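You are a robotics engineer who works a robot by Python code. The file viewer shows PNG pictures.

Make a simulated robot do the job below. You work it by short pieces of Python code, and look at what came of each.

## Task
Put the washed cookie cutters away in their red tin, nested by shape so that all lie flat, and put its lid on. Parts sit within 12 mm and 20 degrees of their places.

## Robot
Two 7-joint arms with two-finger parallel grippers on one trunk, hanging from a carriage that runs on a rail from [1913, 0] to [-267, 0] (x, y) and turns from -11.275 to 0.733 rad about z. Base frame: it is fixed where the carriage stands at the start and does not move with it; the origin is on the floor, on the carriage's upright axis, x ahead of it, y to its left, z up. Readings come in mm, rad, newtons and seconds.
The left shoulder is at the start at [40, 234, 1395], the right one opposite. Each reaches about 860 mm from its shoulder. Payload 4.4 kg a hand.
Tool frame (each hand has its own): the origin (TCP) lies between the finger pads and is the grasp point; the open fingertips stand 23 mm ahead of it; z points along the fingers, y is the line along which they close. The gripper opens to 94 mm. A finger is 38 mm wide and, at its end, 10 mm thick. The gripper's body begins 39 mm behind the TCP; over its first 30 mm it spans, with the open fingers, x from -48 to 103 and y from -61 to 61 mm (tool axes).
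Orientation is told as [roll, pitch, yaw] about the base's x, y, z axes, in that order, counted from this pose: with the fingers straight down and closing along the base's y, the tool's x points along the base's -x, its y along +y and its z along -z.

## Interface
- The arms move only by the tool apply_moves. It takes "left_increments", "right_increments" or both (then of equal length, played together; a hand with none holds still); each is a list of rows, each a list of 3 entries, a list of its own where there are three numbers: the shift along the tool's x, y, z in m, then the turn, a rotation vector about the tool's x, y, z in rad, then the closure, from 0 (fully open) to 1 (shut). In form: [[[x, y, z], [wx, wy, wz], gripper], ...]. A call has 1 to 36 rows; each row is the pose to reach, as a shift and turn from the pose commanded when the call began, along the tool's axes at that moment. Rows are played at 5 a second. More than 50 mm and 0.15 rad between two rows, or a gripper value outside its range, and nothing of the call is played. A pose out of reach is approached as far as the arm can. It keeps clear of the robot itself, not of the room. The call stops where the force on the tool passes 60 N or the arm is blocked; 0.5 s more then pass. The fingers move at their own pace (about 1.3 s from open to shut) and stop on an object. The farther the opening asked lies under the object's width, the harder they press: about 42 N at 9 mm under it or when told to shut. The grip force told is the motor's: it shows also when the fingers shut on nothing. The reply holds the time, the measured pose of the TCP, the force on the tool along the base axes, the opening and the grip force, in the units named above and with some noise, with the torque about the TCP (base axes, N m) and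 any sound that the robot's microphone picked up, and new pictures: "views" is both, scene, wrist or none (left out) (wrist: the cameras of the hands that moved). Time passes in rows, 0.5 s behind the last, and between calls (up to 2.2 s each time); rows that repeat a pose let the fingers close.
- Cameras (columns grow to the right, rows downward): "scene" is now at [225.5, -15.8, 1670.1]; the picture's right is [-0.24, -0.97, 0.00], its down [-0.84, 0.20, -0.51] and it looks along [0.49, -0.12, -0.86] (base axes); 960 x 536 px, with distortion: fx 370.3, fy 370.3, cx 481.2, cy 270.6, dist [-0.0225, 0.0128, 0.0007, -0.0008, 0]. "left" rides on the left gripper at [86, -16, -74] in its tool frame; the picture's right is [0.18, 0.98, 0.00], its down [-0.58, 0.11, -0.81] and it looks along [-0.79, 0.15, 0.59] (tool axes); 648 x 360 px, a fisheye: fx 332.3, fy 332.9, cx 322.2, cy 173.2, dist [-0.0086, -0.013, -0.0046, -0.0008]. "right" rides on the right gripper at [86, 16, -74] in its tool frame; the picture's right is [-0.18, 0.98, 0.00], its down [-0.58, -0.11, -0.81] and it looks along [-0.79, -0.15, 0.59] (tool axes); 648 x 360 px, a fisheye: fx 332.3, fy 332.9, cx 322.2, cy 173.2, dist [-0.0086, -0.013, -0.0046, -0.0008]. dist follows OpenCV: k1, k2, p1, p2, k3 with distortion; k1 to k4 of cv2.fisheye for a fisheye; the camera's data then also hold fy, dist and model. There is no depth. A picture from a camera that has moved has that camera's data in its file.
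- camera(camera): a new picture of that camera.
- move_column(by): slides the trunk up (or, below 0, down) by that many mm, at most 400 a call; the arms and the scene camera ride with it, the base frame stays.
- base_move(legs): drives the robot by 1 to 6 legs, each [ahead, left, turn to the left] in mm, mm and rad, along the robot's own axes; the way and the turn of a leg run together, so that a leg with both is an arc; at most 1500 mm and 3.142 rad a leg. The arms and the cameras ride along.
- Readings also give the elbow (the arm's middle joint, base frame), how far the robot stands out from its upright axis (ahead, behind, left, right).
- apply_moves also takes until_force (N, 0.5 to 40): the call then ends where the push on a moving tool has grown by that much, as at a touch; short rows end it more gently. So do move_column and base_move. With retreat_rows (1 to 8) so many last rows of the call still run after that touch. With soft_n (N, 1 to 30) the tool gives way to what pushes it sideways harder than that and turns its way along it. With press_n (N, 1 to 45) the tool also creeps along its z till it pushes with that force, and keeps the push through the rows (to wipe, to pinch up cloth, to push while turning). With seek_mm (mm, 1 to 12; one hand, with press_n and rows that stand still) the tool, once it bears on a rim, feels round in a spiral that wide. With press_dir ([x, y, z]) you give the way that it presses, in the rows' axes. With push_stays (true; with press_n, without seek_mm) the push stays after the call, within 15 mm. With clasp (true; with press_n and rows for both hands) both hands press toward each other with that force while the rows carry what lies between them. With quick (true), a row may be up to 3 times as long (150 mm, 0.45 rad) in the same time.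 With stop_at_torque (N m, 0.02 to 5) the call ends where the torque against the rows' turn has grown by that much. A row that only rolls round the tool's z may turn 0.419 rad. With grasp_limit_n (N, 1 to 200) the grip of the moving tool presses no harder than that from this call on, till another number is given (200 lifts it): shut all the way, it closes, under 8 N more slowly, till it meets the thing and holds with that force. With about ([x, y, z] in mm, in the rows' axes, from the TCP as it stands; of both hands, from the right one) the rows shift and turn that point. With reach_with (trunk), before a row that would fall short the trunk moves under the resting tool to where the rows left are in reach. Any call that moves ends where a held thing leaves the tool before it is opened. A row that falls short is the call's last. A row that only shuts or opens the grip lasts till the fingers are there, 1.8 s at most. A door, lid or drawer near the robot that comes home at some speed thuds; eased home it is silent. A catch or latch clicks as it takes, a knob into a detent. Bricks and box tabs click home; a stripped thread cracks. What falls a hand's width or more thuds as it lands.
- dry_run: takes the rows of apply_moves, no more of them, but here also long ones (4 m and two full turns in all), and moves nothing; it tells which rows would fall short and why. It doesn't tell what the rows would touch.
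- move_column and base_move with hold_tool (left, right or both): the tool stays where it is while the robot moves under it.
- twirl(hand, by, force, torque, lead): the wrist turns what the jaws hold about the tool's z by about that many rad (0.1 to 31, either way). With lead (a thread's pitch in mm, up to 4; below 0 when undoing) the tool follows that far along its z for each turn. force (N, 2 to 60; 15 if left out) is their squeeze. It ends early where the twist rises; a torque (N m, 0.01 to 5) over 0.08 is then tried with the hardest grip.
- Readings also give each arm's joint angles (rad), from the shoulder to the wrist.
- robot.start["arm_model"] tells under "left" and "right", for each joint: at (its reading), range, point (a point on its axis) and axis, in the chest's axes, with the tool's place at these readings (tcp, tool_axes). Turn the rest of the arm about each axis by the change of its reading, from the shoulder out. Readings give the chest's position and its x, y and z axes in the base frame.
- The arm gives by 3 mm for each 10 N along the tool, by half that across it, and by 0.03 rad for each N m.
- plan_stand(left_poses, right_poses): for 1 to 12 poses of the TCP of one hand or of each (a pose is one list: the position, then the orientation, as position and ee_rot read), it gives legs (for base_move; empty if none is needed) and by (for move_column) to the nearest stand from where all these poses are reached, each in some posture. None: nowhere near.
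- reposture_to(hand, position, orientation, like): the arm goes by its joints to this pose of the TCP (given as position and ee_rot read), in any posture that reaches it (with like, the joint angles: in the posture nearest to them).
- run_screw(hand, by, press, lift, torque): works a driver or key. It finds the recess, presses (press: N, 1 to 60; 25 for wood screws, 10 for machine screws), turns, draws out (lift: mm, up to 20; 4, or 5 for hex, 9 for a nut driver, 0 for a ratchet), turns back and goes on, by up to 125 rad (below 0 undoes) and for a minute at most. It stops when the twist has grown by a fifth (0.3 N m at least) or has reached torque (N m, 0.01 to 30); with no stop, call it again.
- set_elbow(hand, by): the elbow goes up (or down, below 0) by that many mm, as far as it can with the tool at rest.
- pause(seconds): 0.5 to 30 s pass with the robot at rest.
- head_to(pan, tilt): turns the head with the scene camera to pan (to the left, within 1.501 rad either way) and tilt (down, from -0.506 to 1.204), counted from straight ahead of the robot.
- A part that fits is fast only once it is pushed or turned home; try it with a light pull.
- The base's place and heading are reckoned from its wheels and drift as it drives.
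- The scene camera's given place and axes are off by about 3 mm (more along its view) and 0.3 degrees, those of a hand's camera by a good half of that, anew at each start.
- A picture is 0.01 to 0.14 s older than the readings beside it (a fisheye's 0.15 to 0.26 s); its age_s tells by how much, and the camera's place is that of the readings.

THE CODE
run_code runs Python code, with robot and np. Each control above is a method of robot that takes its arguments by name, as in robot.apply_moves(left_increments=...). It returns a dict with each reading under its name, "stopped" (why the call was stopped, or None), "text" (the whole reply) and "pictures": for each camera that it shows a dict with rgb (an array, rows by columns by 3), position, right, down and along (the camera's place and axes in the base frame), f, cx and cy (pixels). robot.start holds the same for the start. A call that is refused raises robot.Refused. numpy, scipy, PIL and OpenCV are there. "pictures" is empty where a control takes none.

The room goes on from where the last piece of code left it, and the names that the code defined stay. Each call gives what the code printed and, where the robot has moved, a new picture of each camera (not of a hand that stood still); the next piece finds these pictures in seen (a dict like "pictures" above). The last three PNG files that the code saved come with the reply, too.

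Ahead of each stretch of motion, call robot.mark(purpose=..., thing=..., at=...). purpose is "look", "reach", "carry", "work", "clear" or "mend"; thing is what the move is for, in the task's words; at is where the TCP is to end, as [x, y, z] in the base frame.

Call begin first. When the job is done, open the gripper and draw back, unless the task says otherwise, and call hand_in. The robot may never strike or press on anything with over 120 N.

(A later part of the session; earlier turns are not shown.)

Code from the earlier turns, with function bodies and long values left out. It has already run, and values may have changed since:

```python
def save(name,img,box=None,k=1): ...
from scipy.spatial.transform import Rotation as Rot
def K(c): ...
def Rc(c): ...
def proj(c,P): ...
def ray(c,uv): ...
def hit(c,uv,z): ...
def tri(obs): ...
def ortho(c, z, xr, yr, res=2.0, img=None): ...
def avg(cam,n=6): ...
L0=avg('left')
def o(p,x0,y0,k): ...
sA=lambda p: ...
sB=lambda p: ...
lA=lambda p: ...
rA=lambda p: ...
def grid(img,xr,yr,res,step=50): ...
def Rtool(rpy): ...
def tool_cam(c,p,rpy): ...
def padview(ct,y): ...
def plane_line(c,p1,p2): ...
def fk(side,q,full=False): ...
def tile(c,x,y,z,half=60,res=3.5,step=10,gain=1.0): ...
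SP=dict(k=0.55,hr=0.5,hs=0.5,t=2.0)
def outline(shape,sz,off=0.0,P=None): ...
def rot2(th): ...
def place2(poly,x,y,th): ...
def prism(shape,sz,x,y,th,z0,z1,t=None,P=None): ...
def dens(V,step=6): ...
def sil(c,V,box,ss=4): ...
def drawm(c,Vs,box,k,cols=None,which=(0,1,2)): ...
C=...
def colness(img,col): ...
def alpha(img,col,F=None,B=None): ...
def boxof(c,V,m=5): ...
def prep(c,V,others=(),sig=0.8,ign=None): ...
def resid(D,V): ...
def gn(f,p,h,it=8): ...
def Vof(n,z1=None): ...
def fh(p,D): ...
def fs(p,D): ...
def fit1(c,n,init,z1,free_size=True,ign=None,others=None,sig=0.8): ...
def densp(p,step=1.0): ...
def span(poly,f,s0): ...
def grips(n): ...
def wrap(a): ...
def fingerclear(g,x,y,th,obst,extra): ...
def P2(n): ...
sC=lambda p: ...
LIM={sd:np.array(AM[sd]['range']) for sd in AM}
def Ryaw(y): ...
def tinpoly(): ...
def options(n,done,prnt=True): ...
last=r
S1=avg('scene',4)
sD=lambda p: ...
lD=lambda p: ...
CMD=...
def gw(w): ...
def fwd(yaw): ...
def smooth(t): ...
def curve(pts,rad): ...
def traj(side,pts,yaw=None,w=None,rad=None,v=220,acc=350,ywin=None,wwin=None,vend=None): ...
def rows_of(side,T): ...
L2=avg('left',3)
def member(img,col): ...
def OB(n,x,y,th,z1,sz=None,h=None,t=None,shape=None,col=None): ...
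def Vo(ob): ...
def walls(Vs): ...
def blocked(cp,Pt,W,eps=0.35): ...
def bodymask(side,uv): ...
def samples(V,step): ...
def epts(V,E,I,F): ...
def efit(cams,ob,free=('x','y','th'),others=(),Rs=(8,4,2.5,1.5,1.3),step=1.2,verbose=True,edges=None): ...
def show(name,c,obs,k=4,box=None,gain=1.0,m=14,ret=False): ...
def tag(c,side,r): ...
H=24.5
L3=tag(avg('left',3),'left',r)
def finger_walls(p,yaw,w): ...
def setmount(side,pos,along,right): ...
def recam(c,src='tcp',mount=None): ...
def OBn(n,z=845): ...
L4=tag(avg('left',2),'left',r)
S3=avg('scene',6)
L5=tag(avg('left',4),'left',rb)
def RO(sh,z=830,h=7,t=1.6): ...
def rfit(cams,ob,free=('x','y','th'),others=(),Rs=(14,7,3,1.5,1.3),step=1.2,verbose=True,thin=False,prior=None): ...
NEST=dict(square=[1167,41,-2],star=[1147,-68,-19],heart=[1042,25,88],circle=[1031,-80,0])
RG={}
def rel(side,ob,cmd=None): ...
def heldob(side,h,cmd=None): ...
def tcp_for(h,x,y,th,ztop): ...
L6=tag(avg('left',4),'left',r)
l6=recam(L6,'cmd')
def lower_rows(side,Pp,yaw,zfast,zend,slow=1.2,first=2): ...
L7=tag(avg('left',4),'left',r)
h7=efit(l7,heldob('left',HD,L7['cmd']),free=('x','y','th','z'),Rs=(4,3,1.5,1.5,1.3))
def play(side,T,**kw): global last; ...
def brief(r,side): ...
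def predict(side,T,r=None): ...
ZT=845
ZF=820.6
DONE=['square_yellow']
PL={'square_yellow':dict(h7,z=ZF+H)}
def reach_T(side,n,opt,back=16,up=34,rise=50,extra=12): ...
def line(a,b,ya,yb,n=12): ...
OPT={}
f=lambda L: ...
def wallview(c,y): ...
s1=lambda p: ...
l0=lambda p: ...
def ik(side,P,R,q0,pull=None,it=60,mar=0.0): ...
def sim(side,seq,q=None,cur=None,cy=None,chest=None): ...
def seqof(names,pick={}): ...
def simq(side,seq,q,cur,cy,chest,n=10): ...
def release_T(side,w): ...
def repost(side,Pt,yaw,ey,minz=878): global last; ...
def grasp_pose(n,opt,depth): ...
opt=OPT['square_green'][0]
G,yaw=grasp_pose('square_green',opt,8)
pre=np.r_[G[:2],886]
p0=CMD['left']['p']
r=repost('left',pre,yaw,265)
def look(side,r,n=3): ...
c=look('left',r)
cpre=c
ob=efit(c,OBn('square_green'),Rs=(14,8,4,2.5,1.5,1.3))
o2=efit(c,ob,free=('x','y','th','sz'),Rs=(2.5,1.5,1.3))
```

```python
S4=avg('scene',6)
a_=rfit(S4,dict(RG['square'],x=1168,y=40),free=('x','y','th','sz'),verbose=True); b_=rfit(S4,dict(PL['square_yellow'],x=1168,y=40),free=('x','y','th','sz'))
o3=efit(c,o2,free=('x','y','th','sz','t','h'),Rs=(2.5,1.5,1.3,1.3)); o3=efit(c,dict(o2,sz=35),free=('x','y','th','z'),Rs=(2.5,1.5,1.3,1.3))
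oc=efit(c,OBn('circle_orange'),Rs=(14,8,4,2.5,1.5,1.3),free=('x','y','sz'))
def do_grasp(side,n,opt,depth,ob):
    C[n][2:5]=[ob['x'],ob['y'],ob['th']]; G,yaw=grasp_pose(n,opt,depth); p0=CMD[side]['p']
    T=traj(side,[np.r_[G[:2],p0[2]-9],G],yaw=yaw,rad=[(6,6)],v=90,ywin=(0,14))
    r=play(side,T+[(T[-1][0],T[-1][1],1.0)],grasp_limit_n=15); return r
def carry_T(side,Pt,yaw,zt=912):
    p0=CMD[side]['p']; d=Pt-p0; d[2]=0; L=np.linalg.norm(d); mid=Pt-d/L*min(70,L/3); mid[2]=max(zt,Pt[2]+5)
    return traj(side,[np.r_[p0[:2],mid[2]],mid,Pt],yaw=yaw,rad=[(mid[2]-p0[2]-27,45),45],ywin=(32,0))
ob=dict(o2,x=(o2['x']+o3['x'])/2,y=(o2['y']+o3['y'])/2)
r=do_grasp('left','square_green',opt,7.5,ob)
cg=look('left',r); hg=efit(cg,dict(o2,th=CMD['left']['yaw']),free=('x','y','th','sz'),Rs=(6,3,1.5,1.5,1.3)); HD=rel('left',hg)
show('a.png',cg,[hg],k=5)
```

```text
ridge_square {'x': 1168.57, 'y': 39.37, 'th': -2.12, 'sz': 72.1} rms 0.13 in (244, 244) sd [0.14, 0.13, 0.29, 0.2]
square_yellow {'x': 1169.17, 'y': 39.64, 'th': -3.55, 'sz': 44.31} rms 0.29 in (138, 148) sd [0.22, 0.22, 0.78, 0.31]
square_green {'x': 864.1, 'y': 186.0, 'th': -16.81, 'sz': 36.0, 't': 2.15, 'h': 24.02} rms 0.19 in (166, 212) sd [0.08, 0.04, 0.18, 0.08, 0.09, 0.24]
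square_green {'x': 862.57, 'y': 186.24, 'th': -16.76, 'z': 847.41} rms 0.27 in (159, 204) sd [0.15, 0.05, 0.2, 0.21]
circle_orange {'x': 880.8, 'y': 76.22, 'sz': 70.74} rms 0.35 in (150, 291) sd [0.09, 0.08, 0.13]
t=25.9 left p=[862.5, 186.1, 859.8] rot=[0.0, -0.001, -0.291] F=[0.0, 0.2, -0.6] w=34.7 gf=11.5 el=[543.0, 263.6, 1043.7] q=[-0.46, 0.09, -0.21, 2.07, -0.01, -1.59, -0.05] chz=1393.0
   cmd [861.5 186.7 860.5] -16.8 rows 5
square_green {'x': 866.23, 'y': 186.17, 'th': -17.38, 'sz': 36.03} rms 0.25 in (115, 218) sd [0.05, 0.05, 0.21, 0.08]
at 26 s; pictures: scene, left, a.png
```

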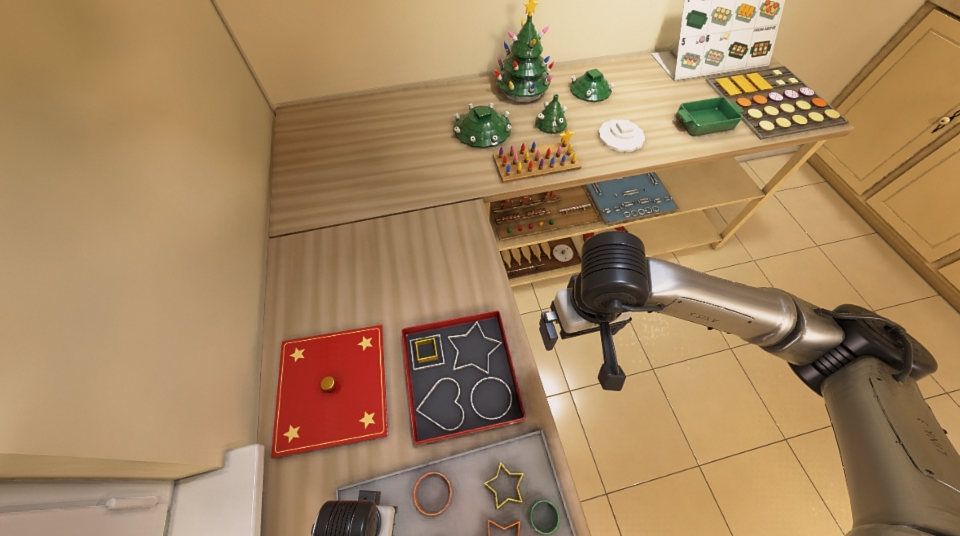

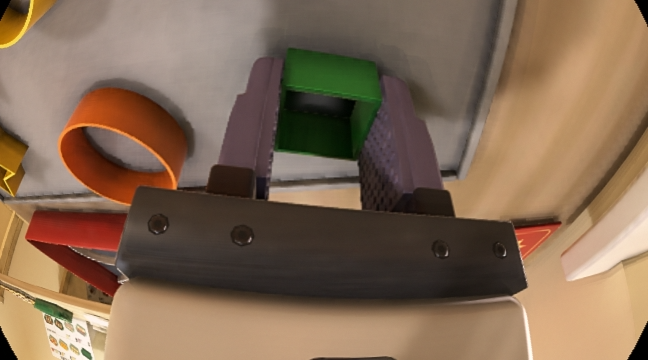

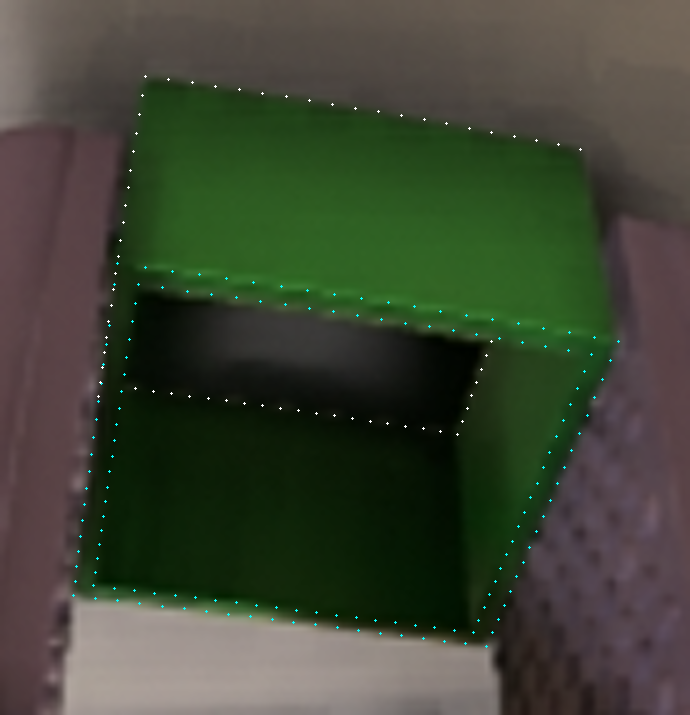

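```python
def Vo(ob):
    P_=dict(SP); P_.update({k:ob[k] for k in ('k','r','L') if k in ob}); b=ob.get('b',0.0); th=np.radians(ob['th'])
    A=place2(outline(ob['shape'],ob['sz'],-b,P_),ob['x'],ob['y'],th); B=place2(outline(ob['shape'],ob['sz'],ob['t']+b,P_),ob['x'],ob['y'],th)
    f_=lambda p,z:np.c_[p,np.full(len(p),z)]; z1=ob['z']; z0=z1-ob['h']
    return np.array([f_(A,z1),f_(B,z1),f_(A,z0),f_(B,z0)])
SP['b']=0.0; C['square_green'][1]=35.1
HY=rel('left',h7,L7['cmd'])
for nm,c_,ob_ in [('L2',recam(L2,'cmd'),OB('square_yellow',323.5,101.7,44,840.5))]+[(nm,recam(L,'cmd'),heldob('left',HY,L['cmd'])) for nm,L in (('L3',L3),('L4',L4),('L5',L5),('L6',L6),('L7',L7))]+[('gpre',cpre,dict(o2,sz=35.1)),('gg',cg,dict(hg,sz=35.1))]:
    o_=efit(c_,ob_,free=('x','y','th','z','b'),Rs=(3,2,1.5,1.3,1.3),verbose=False); rr=rel('left',o_,c_['cmd'])
    o4=efit(c_,o_,free=('x','y','th','z','b','h'),Rs=(1.5,1.3,1.3),verbose=False); r4=rel('left',o4,c_['cmd'])
    print(nm,rr['d'].round(2),round(rr['th'],2),'dz',round(rr['dz'],2),'z',round(o_['z'],2),'b',round(o_['b'],2),o_['nin'],round(o_['rms'],2),'| h free',r4['d'].round(2),round(r4['dz'],2),round(o4['h'],2),round(o4['b'],2),o4['nin'])
```

```text
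L2 [17.76  4.88] 2.11 dz -49.71 z 840.29 b 0.04 (261, 266) 0.17 | h free [17.76  4.88] -49.73 24.46 0.04 (260, 266)
L3 [4.76 0.47] -0.2 dz -12.06 z 840.94 b 0.04 (234, 260) 0.19 | h free [4.73 0.47] -12.08 24.36 0.07 (236, 260)
L4 [4.32 0.43] -0.22 dz -11.62 z 913.38 b -0.02 (230, 260) 0.2 | h free [4.37 0.47] -11.81 24.2 0.09 (241, 260)
L5 [ 3.74 -0.03] -0.45 dz -11.3 z 913.7 b -0.39 (166, 262) 0.21 | h free [ 3.7  -0.03] -11.3 24.42 -0.37 (165, 254)
L6 [4.24 0.16] -0.13 dz -11.52 z 864.32 b -0.01 (218, 260) 0.2 | h free [4.23 0.15] -11.43 24.7 -0.08 (216, 260)
L7 [4.57 0.49] -0.25 dz -11.74 z 845.36 b -0.02 (190, 226) 0.24 | h free [4.4  0.46] -11.82 23.81 0.18 (192, 225)
gpre [ 2.17 -1.8 ] 1.54 dz -39.82 z 846.18 b 0.19 (162, 204) 0.22 | h free [ 1.99 -1.82] -39.82 23.77 0.27 (165, 212)
gg [3.55 0.74] -0.53 dz -14.3 z 846.2 b 0.16 (125, 213) 0.23 | h free [3.42 0.71] -14.37 23.93 0.31 (142, 191)
at 26 s; pictures: none, as the robot has not moved
```

```python
HD=rel('left',o_,cg['cmd']); HD['d'][1]=0.5
tg=PL['square_yellow']; Pp,yaw=tcp_for(HD,tg['x'],tg['y'],tg['th'],ZF+2*H+7)
T=carry_T('left',Pp,yaw); q,E,e=predict('left',T); print(q.round(2),E[:,1].max().round(),round(e,1)); print(robot.dry_run(left_increments=rows_of('left',T))['text'])
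robot.mark(purpose='carry',thing='green square cutter',at=[round(Pp[0]),round(Pp[1]),870])
r=play('left',T)
c=look('left',r,4)
hh=efit(c,heldob('left',HD),free=('x','y','th','z','b'),Rs=(3,2,1.5,1.3,1.3)); print({k:v for k,v in rel('left',hh).items() if k!='ob'})
ty=efit(c,dict(tg,b=0),others=[hh],Rs=(10,5,3,1.5,1.3)); ty2=efit(c,ty,others=[hh],free=('x','y','th','z','b'),Rs=(2,1.5,1.3))
rs=rfit(c,RG['square'],others=[hh,ty],free=('x','y','th','z'),Rs=(7,3,1.5,1.3)); rs2=rfit(c,RG['star'],others=[hh,ty],free=('x','y','th','z'),Rs=(7,3,1.5,1.3))
show('a.png',c,[hh,ty2,rs],k=6)
```

```text
[ 0.39 -0.26 -0.19  1.17 -0.16 -1.61  0.24] 264.0 0.0
every row is in reach
t=29.0 left p=[1160.8, 42.1, 889.5] rot=[0.002, 0.002, -0.022] F=[-0.2, -0.2, -0.4] w=34.7 gf=12.6 el=[858.7, 153.3, 1068.5] q=[0.4, -0.18, -0.3, 1.17, -0.05, -1.61, 0.33] chz=1393.1
   cmd [1160.5   41.8  890.9] -1.6 rows 14
square_green {'x': 1164.9, 'y': 42.62, 'th': -1.89, 'z': 875.34, 'b': 0.46} rms 0.23 in (129, 219) sd [0.27, 0.08, 0.21, 0.34, 0.07]
{'d': array([4.33969446, 0.89764585]), 'th': -0.29909395525695026, 'dz': np.float64(-15.556471198223903)}
square_yellow {'x': 1169.34, 'y': 41.57, 'th': -1.57} rms 0.19 in (84, 115) sd [0.04, 0.15, 0.2]
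square_yellow {'x': 1168.22, 'y': 41.42, 'th': -1.42, 'z': 847.09, 'b': -0.16} rms 0.16 in (93, 114) sd [0.33, 0.09, 0.19, 0.59, 0.05]
ridge_square {'x': 1163.95, 'y': 41.73, 'th': -2.02, 'z': 830.7} rms 0.19 in (124, 152) sd [0.15, 0.05, 0.2, 0.13]
ridge_star {'x': 1150.27, 'y': -67.3, 'th': -19.88, 'z': 830.6} rms 0.15 in (454, 454) sd [0.07, 0.06, 0.04, 0.09]
at 29 s; pictures: scene, left, a.png
```

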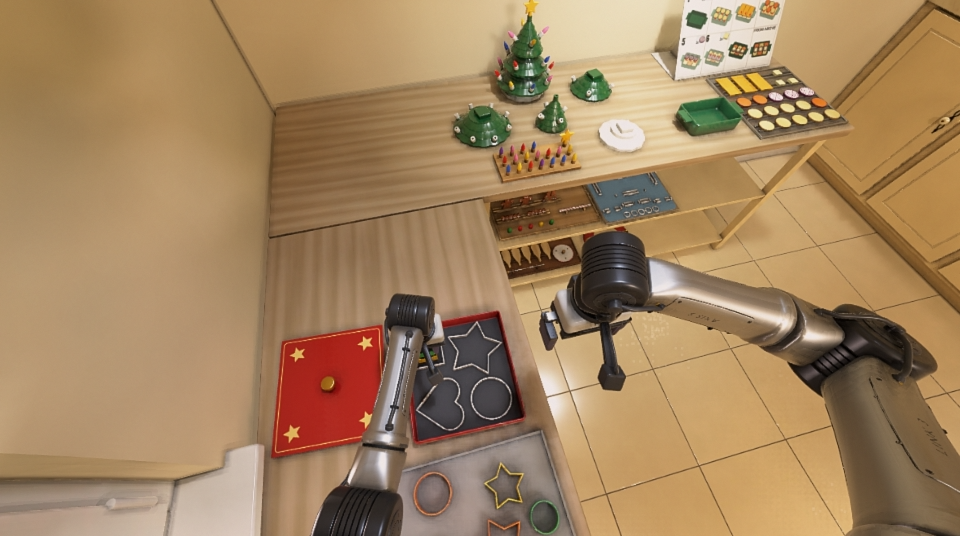

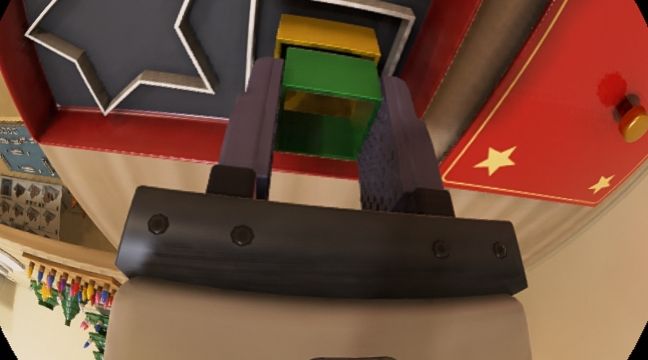

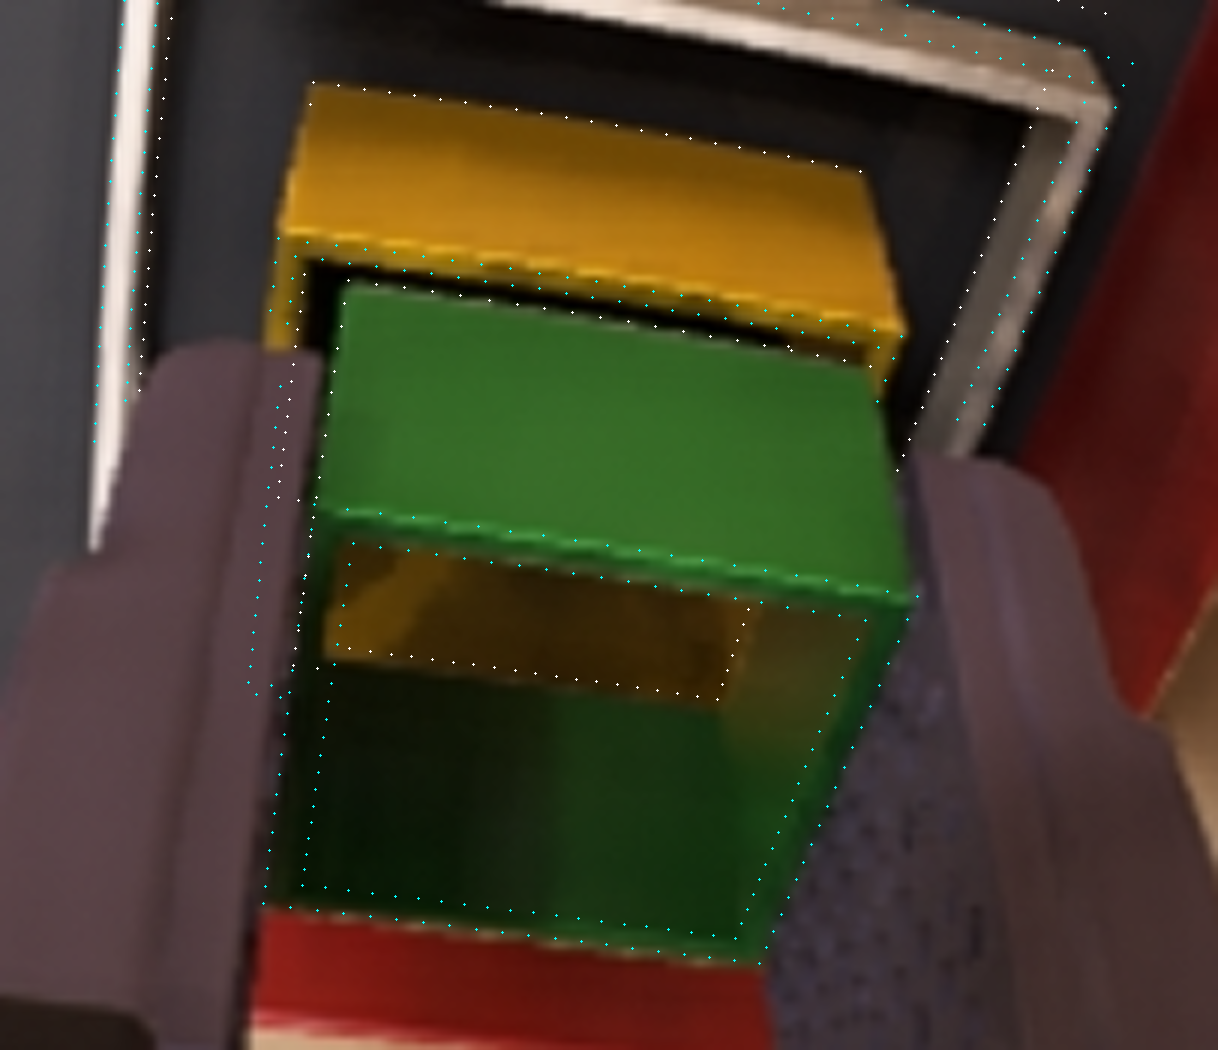

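```python
c2=look('left',r,4); S5=avg('scene',4)
for cc in (c,c2): rfit(cc,rs2,others=[hh,ty],free=('x','y','th','z'),Rs=(7,3,1.5,1.3))
for S_ in (S3,S4,S5): print(S_['position']); rfit(S_,dict(RG['star'],x=1150,y=-68.6),free=('x','y','th')); rfit(S_,dict(RG['circle'],x=1031,y=-79.8),free=('x','y'))
g=robot.camera(camera='left')['pictures']['left']; print('given',g['position'],g['along'],g['age_s'],'mine',c2['position'].round(1),c2['along'].round(4))
print('L6 given',L6['position'],L6['along'],'mine',l6['position'].round(1),l6['along'].round(4))
```

```text
ridge_star {'x': 1150.27, 'y': -67.3, 'th': -19.88, 'z': 830.6} rms 0.15 in (454, 454) sd [0.07, 0.06, 0.04, 0.09]
ridge_star {'x': 1150.27, 'y': -67.3, 'th': -19.87, 'z': 830.6} rms 0.15 in (454, 454) sd [0.07, 0.06, 0.04, 0.09]
[ 867.4  -17.  1669.8]
ridge_star {'x': 1150.08, 'y': -68.63, 'th': -20.21} rms 0.15 in (352, 370) sd [0.12, 0.12, 0.13]
ridge_circle {'x': 1031.16, 'y': -79.82} rms 0.08 in (240, 240) sd [0.12, 0.12]
[ 867.8  -17.  1669.3]
ridge_star {'x': 1150.16, 'y': -68.56, 'th': -20.2} rms 0.16 in (355, 370) sd [0.12, 0.12, 0.13]
ridge_circle {'x': 1031.25, 'y': -79.78} rms 0.07 in (240, 240) sd [0.12, 0.12]
[ 867.7  -17.  1669.4]
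ridge_star {'x': 1150.09, 'y': -68.63, 'th': -20.21} rms 0.16 in (353, 370) sd [0.12, 0.12, 0.13]
ridge_circle {'x': 1031.17, 'y': -79.83} rms 0.07 in (240, 240) sd [0.12, 0.12]
given [1073.8   27.5  963.9] [ 0.7957  0.1304 -0.5914] 0.221 mine [1074.1   27.7  965.3] [ 0.7966  0.126  -0.5913]
L6 given [1070.1   28.   950.3] [ 0.7968  0.1231 -0.5916] mine [1069.7   29.2  950.2] [ 0.7972  0.1217 -0.5913]
at 29 s; pictures: none, as the robot has not moved
```

```python
r=robot.pause(seconds=0.5); last=r; brief(r,'left')
c2=look('left',r,4)
rs2=rfit(c2,rs2,others=[hh,ty],free=('x','y','th','z'),Rs=(14,7,3,1.5,1.3))
ty=efit(c2,ty,others=[hh],Rs=(10,5,3,1.5,1.3))
```

```text
t=29.5 left p=[1160.5, 42.0, 889.8] rot=[0.0, 0.0, -0.023] F=[-0.2, -1.0, 0.5] w=34.7 gf=12.6 el=[853.8, 153.6, 1068.9] q=[0.4, -0.18, -0.3, 1.18, -0.05, -1.61, 0.33] chz=1393.1
   >> left_mean force: [-0.12, 0.2, 0.12]
   >> right_mean force: [0.05, 0.15, -0.2]
ridge_star {'x': 1145.88, 'y': -66.91, 'th': -20.36, 'z': 831.07} rms 0.12 in (433, 433) sd [0.07, 0.07, 0.04, 0.09]
square_yellow {'x': 1166.44, 'y': 41.56, 'th': -2.07} rms 0.22 in (92, 123) sd [0.04, 0.08, 0.2]
at 30 s; pictures: scene
```

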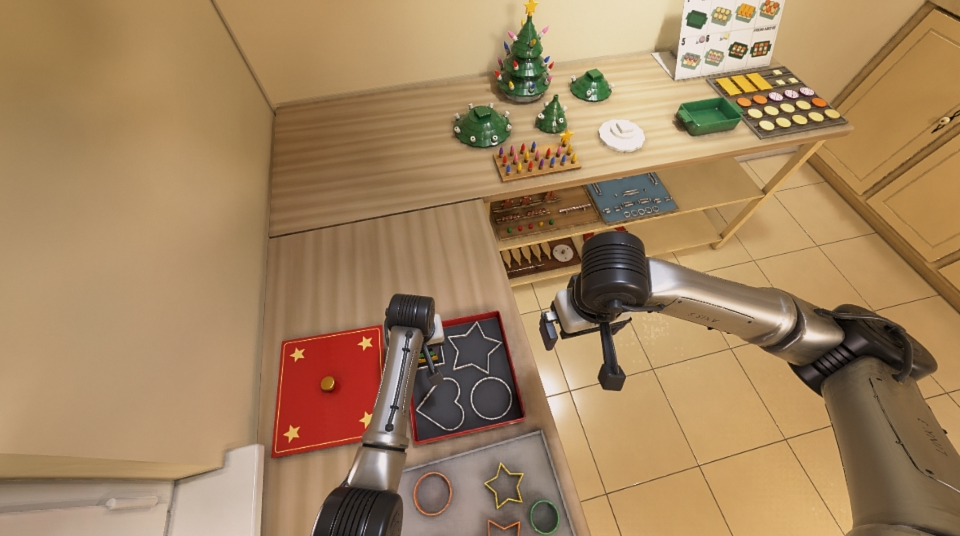

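```python
def look(side,n=3,wait=True):
    global last
    if wait: last=robot.pause(seconds=0.5)
    return recam(tag(avg(side,n),side,last),'cmd')
c=c2
for b in (0,0.2):
    h1=efit(c,dict(heldob('left',HD),b=b),Rs=(3,2,1.5,1.3,1.3)); h2=efit(c,h1,free=('x','y','th','z'),Rs=(1.5,1.3,1.3))
t1=efit(c,dict(ty,z=846.3),others=[h1],Rs=(3,1.5,1.3)); t2=efit(c,t1,others=[h1],free=('x','y','th','z'),Rs=(2,1.5,1.3))
rs=rfit(c,dict(RG['square'],z=831,x=1164.5),others=[h1,t1],Rs=(7,3,1.5,1.3))
show('a.png',c,[h1,t1,rs],k=6,gain=1.5)
```

```text
square_green {'x': 1163.68, 'y': 42.27, 'th': -1.94} rms 0.25 in (94, 184) sd [0.05, 0.06, 0.24]
square_green {'x': 1162.79, 'y': 42.15, 'th': -2.12, 'z': 878.08} rms 0.29 in (133, 213) sd [0.14, 0.05, 0.2, 0.18]
square_green {'x': 1163.91, 'y': 42.44, 'th': -2.23} rms 0.28 in (118, 190) sd [0.05, 0.05, 0.21]
square_green {'x': 1163.44, 'y': 42.32, 'th': -2.19, 'z': 877.36} rms 0.3 in (120, 190) sd [0.15, 0.06, 0.23, 0.19]
square_yellow {'x': 1165.8, 'y': 41.64, 'th': -2.11} rms 0.18 in (94, 123) sd [0.04, 0.08, 0.18]
square_yellow {'x': 1165.11, 'y': 41.7, 'th': -2.14, 'z': 847.59} rms 0.17 in (103, 123) sd [0.17, 0.07, 0.18, 0.31]
ridge_square {'x': 1164.18, 'y': 42.05, 'th': -2.95} rms 0.28 in (132, 157) sd [0.09, 0.05, 0.17]
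at 30 s; pictures: a.png
```

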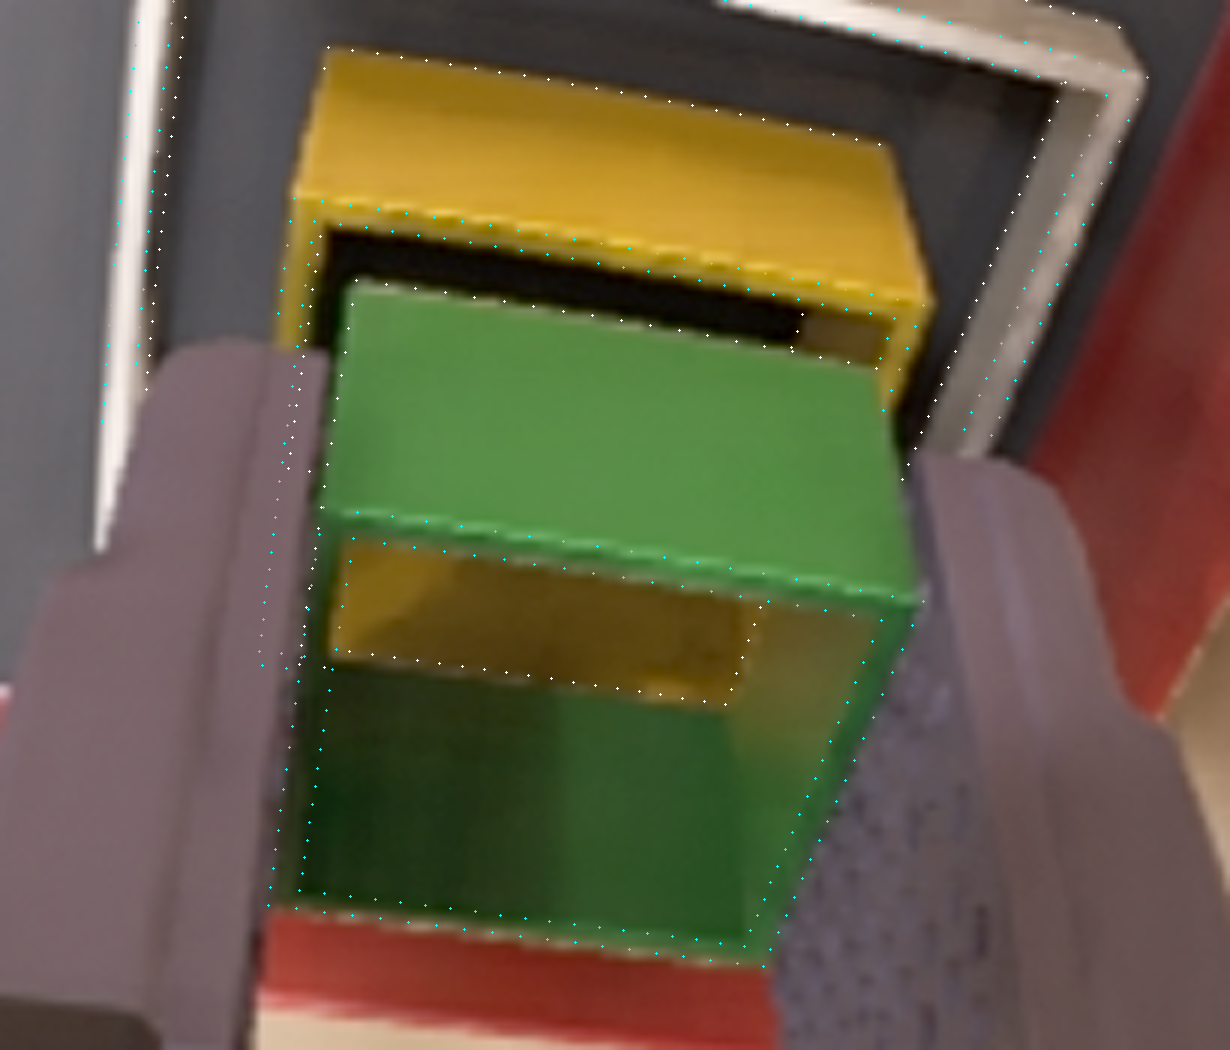

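```python
p0=CMD['left']['p']; yaw=CMD['left']['yaw']; Pp=p0+[1.9,-0.6,0]
r=play('left',lower_rows('left',Pp,yaw,886.5,882,slow=2.25)+[(np.r_[Pp[:2],z],yaw,1.0) for z in (878,874.5,871.5)],until_force=2.5)
c=look('left',wait=False)
h1=efit(c,dict(heldob('left',HD),b=0.1),Rs=(3,2,1.5,1.3,1.3))
t1=efit(c,t1,others=[h1],Rs=(6,3,1.5,1.3))
show('a.png',c,[h1,t1],k=6,gain=1.5)
```

```text
t=31.8 left p=[1162.1, 40.2, 871.4] rot=[0.0, 0.0, -0.022] F=[0.3, 0.1, 1.4] w=34.7 gf=12.4 el=[857.1, 155.6, 1070.6] q=[0.41, -0.19, -0.3, 1.1, -0.05, -1.55, 0.33] chz=1393.1
   >> stopped in row 7 (left hand): the force on the tool changed by as much as was asked; the commanded pose now lies on the row's line, as far along as the tool got
   cmd [1162.4   41.2  871.5] -1.6 rows 7
square_green {'x': 1166.15, 'y': 41.89, 'th': -2.54} rms 0.31 in (94, 213) sd [0.06, 0.06, 0.27]
square_yellow {'x': 1165.6, 'y': 41.3, 'th': -2.25} rms 0.23 in (87, 133) sd [0.24, 6.0, 0.2]
at 32 s; pictures: scene, left, a.png
```

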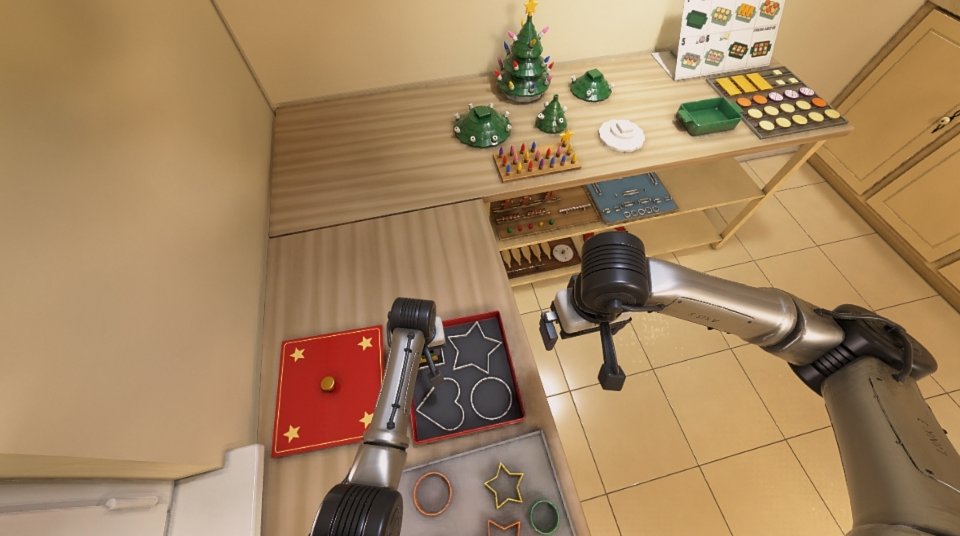

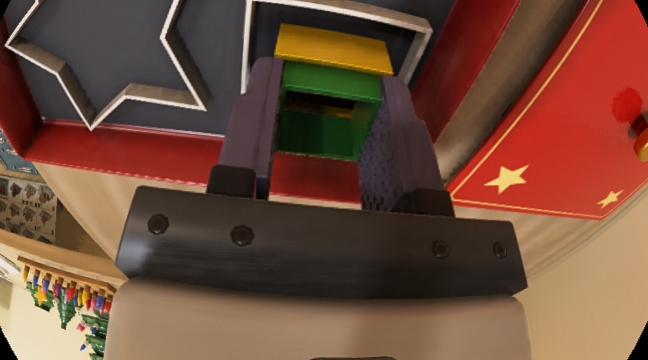

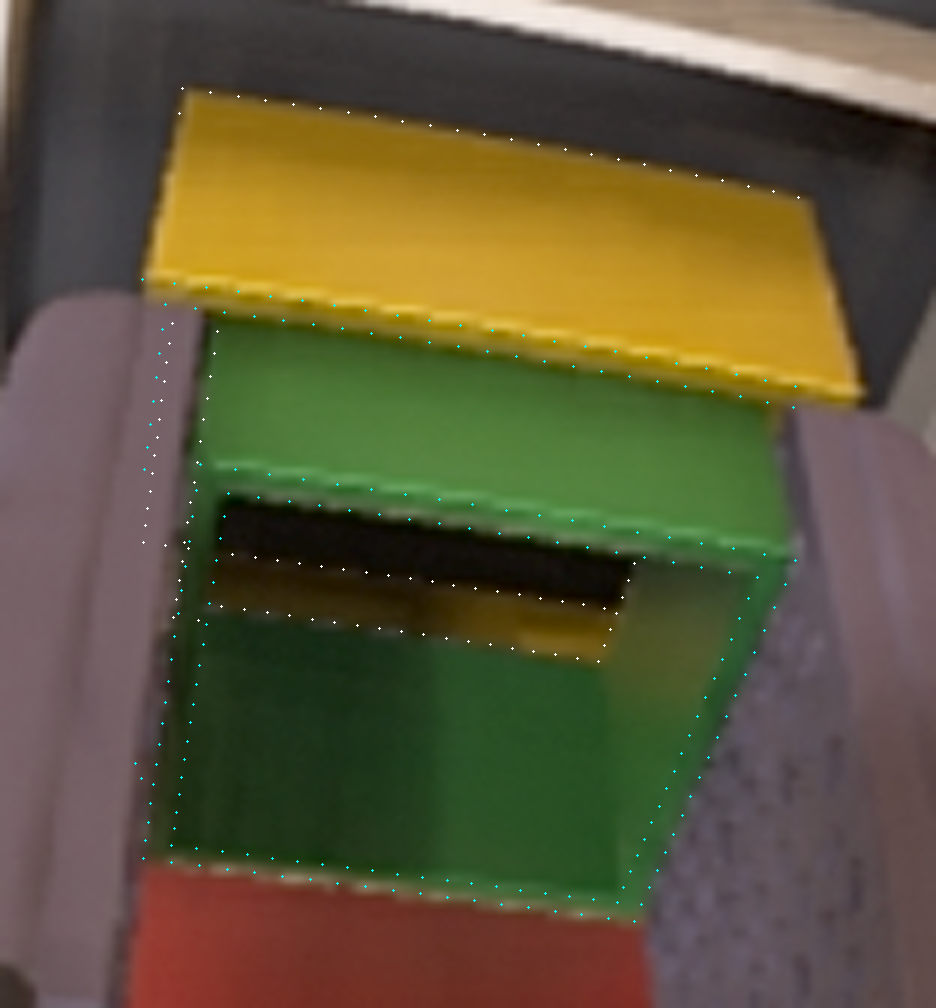

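```python
DONE.append('square_green'); PL['square_green']=dict(h1,z=ZF+H,x=1164.5,y=42.2)
for n,done in (('heart_yellow',DONE),('heart_orange',DONE),('heart_yellow',DONE+['heart_orange']),('circle_purple',DONE+['heart_orange','heart_yellow'])):
  for o_ in options(n,done,False)[:6]:
    out=simq('left',[(n,[*C[n][2:4],890],o_[3]),('place',[*NEST[C[n][0]][:2],890],o_[4])],last['left_joint angles'],CMD['left']['p']+[0,0,30],-2,np.array(last['chest position']))
    print(n,o_[1]['kind'],round(o_[3]),round(o_[4]),'clear',round(o_[5]),round(o_[6]),'|',out[0][1].round(2),out[0][2].round(),'|',out[1][1].round(2))
```

```text
heart_yellow sl -69 45 clear 5 22 | [-0.72  0.61 -0.76  2.3  -0.14 -1.4  -0.25] [ 489.  432. 1138.] | [ 0.01 -0.4  -0.16  1.59 -0.4  -1.66  0.92]
heart_yellow sl 17 131 clear 19 17 | [-1.01  0.14 -0.3   2.3  -0.19 -1.3   0.63] [ 383.  279. 1170.] | [ 0.01 -0.4  -0.16  1.59 -0.4  -1.66  2.42]
heart_yellow sl -163 -49 clear 19 17 | [-0.24  0.83 -1.34  2.3  -0.07 -1.45 -1.43] [ 624.  489. 1123.] | [ 0.14 -0.05 -0.55  1.59  0.03 -1.74 -0.3 ]
heart_yellow sl 111 -135 clear 5 22 | [-1.08 -0.4   0.03  2.3  -0.16 -1.18  1.63] [ 797.  156. 1044.] | [ 0.5   0.27 -1.13  1.59  0.56 -1.58 -1.28]
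heart_yellow tc -116 -2 clear -2 18 | [-0.48  0.76 -1.05  2.3  -0.1  -1.43 -0.81] [ 561.  472. 1128.] | [ 0.06 -0.22 -0.35  1.59 -0.19 -1.72  0.3 ]
heart_yellow tc 64 178 clear -2 18 | [-1.07 -0.16 -0.11  2.3  -0.19 -1.23  1.09] [ 372.  171. 1190.] | [-0.01 -0.4  -0.06  1.66 -0.36 -1.66  3.  ]
heart_orange tc -24 -2 clear 15 9 | [-0.67  0.31 -0.46  2.27 -0.06 -1.54  0.13] [ 479.  336. 1093.] | [ 0.07 -0.19 -0.39  1.59 -0.15 -1.73  0.34]
heart_orange sl 23 45 clear 8 16 | [-0.78  0.03 -0.25  2.27 -0.15 -1.5   0.62] [ 441.  239. 1105.] | [ 0.02 -0.38 -0.18  1.59 -0.37 -1.67  0.95]
heart_orange sl -71 -49 clear 4 9 | [-0.51  0.54 -0.7   2.27  0.03 -1.54 -0.39] [ 542.  411. 1092.] | [ 0.16 -0.03 -0.59  1.59  0.07 -1.74 -0.27]
heart_orange sl 109 131 clear 4 9 | [-0.83 -0.4   0.02  2.27 -0.26 -1.4   1.63] [ 806.  155. 1048.] | [ 0.01 -0.4  -0.16  1.59 -0.4  -1.66  2.42]
heart_orange sl -157 -135 clear 8 16 | [-0.11  0.77 -1.2   2.27  0.15 -1.5  -1.45] [ 662.  475. 1105.] | [ 0.37  0.19 -0.95  1.59  0.41 -1.66 -1.42]
heart_orange tc 156 178 clear 15 9 | [-0.83 -0.4   0.02  2.27 -0.26 -1.4   2.45] [ 856.  155. 1070.] | [-0.01 -0.4  -0.06  1.66 -0.36 -1.66  3.  ]
heart_yellow tc -116 -2 clear 17 18 | [-0.48  0.76 -1.05  2.3  -0.1  -1.43 -0.81] [ 561.  472. 1128.] | [ 0.06 -0.22 -0.35  1.59 -0.19 -1.72  0.3 ]
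heart_yellow sl -69 45 clear 16 22 | [-0.72  0.61 -0.76  2.3  -0.14 -1.4  -0.25] [ 489.  432. 1138.] | [ 0.01 -0.4  -0.16  1.59 -0.4  -1.66  0.92]
heart_yellow sl 17 131 clear 19 17 | [-1.01  0.14 -0.3   2.3  -0.19 -1.3   0.63] [ 383.  279. 1170.] | [ 0.01 -0.4  -0.16  1.59 -0.4  -1.66  2.42]
heart_yellow sl -163 -49 clear 19 17 | [-0.24  0.83 -1.34  2.3  -0.07 -1.45 -1.43] [ 624.  489. 1123.] | [ 0.14 -0.05 -0.55  1.59  0.03 -1.74 -0.3 ]
heart_yellow tc 64 178 clear 17 18 | [-1.07 -0.16 -0.11  2.3  -0.19 -1.23  1.09] [ 372.  171. 1190.] | [-0.01 -0.4  -0.06  1.66 -0.36 -1.66  3.  ]
heart_yellow sl 111 -135 clear 16 22 | [-1.08 -0.4   0.03  2.3  -0.16 -1.18  1.63] [ 797.  156. 1044.] | [ 0.5   0.27 -1.13  1.59  0.56 -1.58 -1.28]
circle_purple c 0 0 clear 6 26 | [-1.15  0.36 -0.34  2.29 -0.19 -1.12  0.55] [ 371.  357. 1222.] | [ 0.09 -0.38 -0.45  1.4  -0.3  -1.65  0.49]
circle_purple c 15 0 clear 13 26 | [-1.14  0.39 -0.37  2.29 -0.19 -1.13  0.85] [ 376.  368. 1220.] | [ 0.13 -0.31 -0.54  1.4  -0.19 -1.68  0.57]
circle_purple c 0 15 clear 6 22 | [-1.15  0.36 -0.34  2.29 -0.19 -1.12  0.55] [ 371.  357. 1222.] | [ 0.08 -0.4  -0.43  1.4  -0.33 -1.65  0.72]
circle_purple c 0 -15 clear 6 24 | [-1.15  0.36 -0.34  2.29 -0.19 -1.12  0.55] [ 371.  357. 1222.] | [ 0.12 -0.33 -0.52  1.4  -0.22 -1.67  0.29]
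circle_purple c 15 15 clear 13 22 | [-1.14  0.39 -0.37  2.29 -0.19 -1.13  0.85] [ 376.  368. 1220.] | [ 0.1  -0.36 -0.47  1.4  -0.27 -1.66  0.77]
circle_purple c 30 0 clear 18 26 | [-1.15  0.36 -0.34  2.29 -0.19 -1.12  1.07] [ 370.  357. 1222.] | [ 0.16 -0.28 -0.59  1.4  -0.14 -1.68  0.62]
at 32 s; pictures: none, as the robot has not moved
```

```python
def pickopt(n,y1,y2,kind=None):
    L=[o_ for o_ in options(n,DONE,False) if abs(wrap(o_[3]-y1))<8 and abs(wrap(o_[4]-y2))<8 and (kind is None or o_[1]['kind']==kind)]
    o_=L[0]; print(n,o_[1]['kind'],'w',round(o_[1]['w'],1),'pick',round(o_[3]),round(o_[5],1),'place',round(o_[4]),round(o_[6],1)); return o_
def leave_T(side,pre,yaw,w,zt=908):
    p0=CMD[side]['p']; d=pre-p0; d[2]=0; L=np.linalg.norm(d); mid=pre-d/L*min(80,L/3); mid[2]=max(zt,pre[2]); up=max(zt,p0[2]+25)
    return traj(side,[np.r_[p0[:2],up],mid,pre],yaw=yaw,w=w,rad=[(min(30,up-max(p0[2]+6,876)),45),50],ywin=(32,0),wwin=(40,0))
def check(side,T,ymax=400):
    q,E,e=predict(side,T); t=robot.dry_run(**{side+'_increments':rows_of(side,T)})['text']; print('pred',q.round(2),'elbow',E[E[:,1].argmax()].round(),'err',round(e,1),'|',t)
    assert t.startswith('every row') and E[:,1].max()<ymax
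def name_of(n): a,b=n.split('_'); return f'{b} {a} cutter'
def go_next(side,n,opt,depth,prev,wrel,dzrel=0,extra=13):
    G,yaw=grasp_pose(n,opt,depth); pre=np.r_[G[:2],886]
    if prev:
        c=CMD[side]; robot.mark(purpose='clear',thing=name_of(prev),at=[round(c['p'][0]),round(c['p'][1]),905])
        play(side,[(c['p']+[0,0,dzrel],c['yaw'],gw(wrel))]+([(c['p']+[0,0,dzrel],c['yaw'],gw(wrel))] if dzrel else []))
    T=leave_T(side,pre,yaw,min(94.2,opt[1]['w']+extra)); check(side,T)
    robot.mark(purpose='reach',thing=name_of(n),at=G.round().tolist())
    play(side,T); return look(side)
n='heart_yellow'; opt=pickopt(n,17,131)
c=go_next('left',n,opt,11,'square_green',41,1.0); cpre=c
ob=efit(c,OBn(n,846),Rs=(14,8,4,2.5,1.5,1.3)); o2=efit(c,ob,free=('x','y','th','sz','r','L','b'),Rs=(3,2,1.5,1.3,1.3))
show('a.png',c,[o2],k=6)
```

```text
heart_yellow sl w 50.5 pick 17 18.7 place 131 16.8
t=32.6 left p=[1163.2, 40.3, 873.6] rot=[0.0, 0.0, -0.022] F=[-0.5, 0.3, -0.4] w=40.4 gf=0.1 el=[857.1, 154.3, 1069.7] q=[0.41, -0.19, -0.3, 1.11, -0.05, -1.56, 0.33] chz=1393.1
   cmd [1162.4   41.2  872.5] -1.6 rows 2
pred [-1.    0.15 -0.29  2.29 -0.17 -1.29  0.62] elbow [ 385.  281. 1167.] err 0.0 | every row is in reach
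t=36.3 left p=[671.0, 177.4, 885.5] rot=[0.0, -0.004, 0.289] F=[-0.3, -0.4, 0.2] w=62.5 gf=0.1 el=[386.3, 277.2, 1170.1] q=[-1.01, 0.14, -0.28, 2.28, -0.18, -1.28, 0.62] chz=1393.0
   cmd [671.8 178.4 886. ] 16.6 rows 17
heart_yellow {'x': 670.33, 'y': 172.02, 'th': -24.55} rms 0.25 in (138, 226) sd [0.06, 0.04, 0.19]
heart_yellow {'x': 669.49, 'y': 172.49, 'th': -24.75, 'sz': 59.85, 'r': 0.265, 'L': 0.538, 'b': 0.12} rms 0.16 in (214, 230) sd [0.05, 0.04, 0.13, 0.09, 0.0, 0.0, 0.02]
at 37 s; pictures: scene, left, a.png
```

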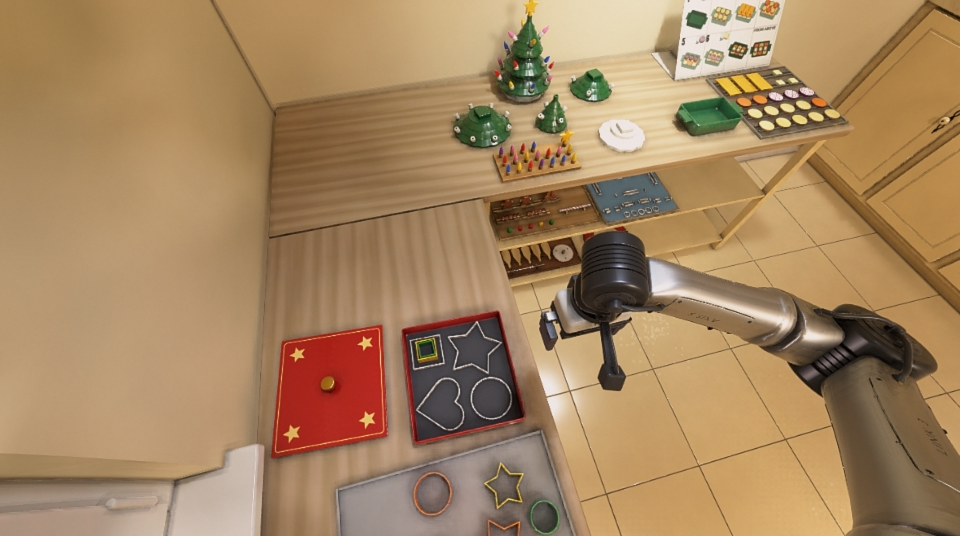

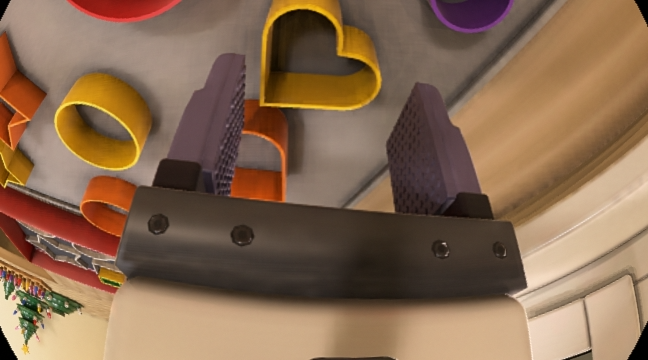

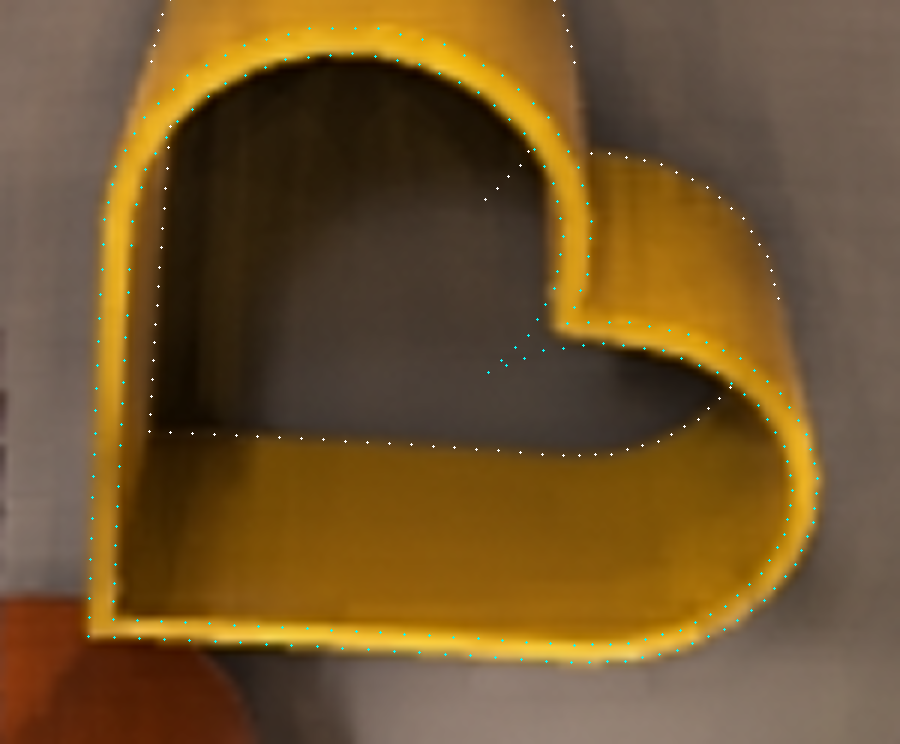

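```python
_outline0=outline
def outline(shape,sz,off=0.0,P=None):
    P=P or SP
    if shape!='heart': return _outline0(shape,sz,off,P)
    r=P['r']*sz; cy=sz/2-r; cx=0.10*sz; L=P['L']*sz
    Cc=np.array([-cx,cy]); d=np.array([L,0])-Cc; a0=np.arctan2(d[1],d[0])+np.arccos(r/np.hypot(*d))
    ri=r-off; tip=L-off/np.cos(a0); a1=np.radians(P['k2']*100)
    a=np.linspace(a0,a1,14); up=Cc+ri*np.c_[np.cos(a),np.sin(a)]
    e=up[-1]; tg=np.array([-np.sin(a1),np.cos(a1)]); cl=e-tg*e[1]/tg[1]
    return np.vstack([[tip,0],up,[cl],(up*[1,-1])[::-1]])
SP.update(r=0.265,L=0.538,k2=2.2)
def Vo(ob):
    P_=dict(SP); P_.update({k:ob[k] for k in ('k','r','L','k2') if k in ob}); b=ob.get('b',0.0); th=np.radians(ob['th'])
    A=place2(outline(ob['shape'],ob['sz'],-b,P_),ob['x'],ob['y'],th); B=place2(outline(ob['shape'],ob['sz'],ob['t']+b,P_),ob['x'],ob['y'],th)
    f_=lambda p,z:np.c_[p,np.full(len(p),z)]; z1=ob['z']; z0=z1-ob['h']
    return np.array([f_(A,z1),f_(B,z1),f_(A,z0),f_(B,z0)])
o3=efit(c,dict(o2,k2=2.2),free=('x','y','th','sz','r','L','b','k2'),Rs=(2,1.5,1.3,1.3,1.3),step=0.6)
rh=rfit(S5,dict(RG['heart'],x=1043,y=25,z=830,k2=2.2),free=('x','y','th','sz','r','L','k2'),Rs=(3,2,1.5,1.5))
for n_ in ('circle_yellow',): efit(c,OBn(n_,846),free=('x','y','sz','b'),Rs=(10,5,3,1.5,1.3))
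show('a.png',c,[o3],k=6)
```

```text
heart_yellow {'x': 669.49, 'y': 172.49, 'th': -24.73, 'sz': 59.82, 'r': 0.264, 'L': 0.539, 'b': 0.12, 'k2': 2.21} rms 0.15 in (476, 486) sd [0.04, 0.03, 0.09, 0.06, 0.0, 0.0, 0.02, 0.02]
ridge_heart {'x': 1042.99, 'y': 24.77, 'th': 87.76, 'sz': 111.29, 'r': 0.266, 'L': 0.541, 'k2': 2.21} rms 0.09 in (271, 288) sd [0.12, 0.21, 0.23, 0.29, 0.0, 0.0, 0.04]
circle_yellow {'x': 763.91, 'y': 71.17, 'sz': 62.23, 'b': -1.69} rms 0.15 in (129, 139) sd [0.25, 0.1, 0.18, 0.15]
at 37 s; pictures: a.png
```

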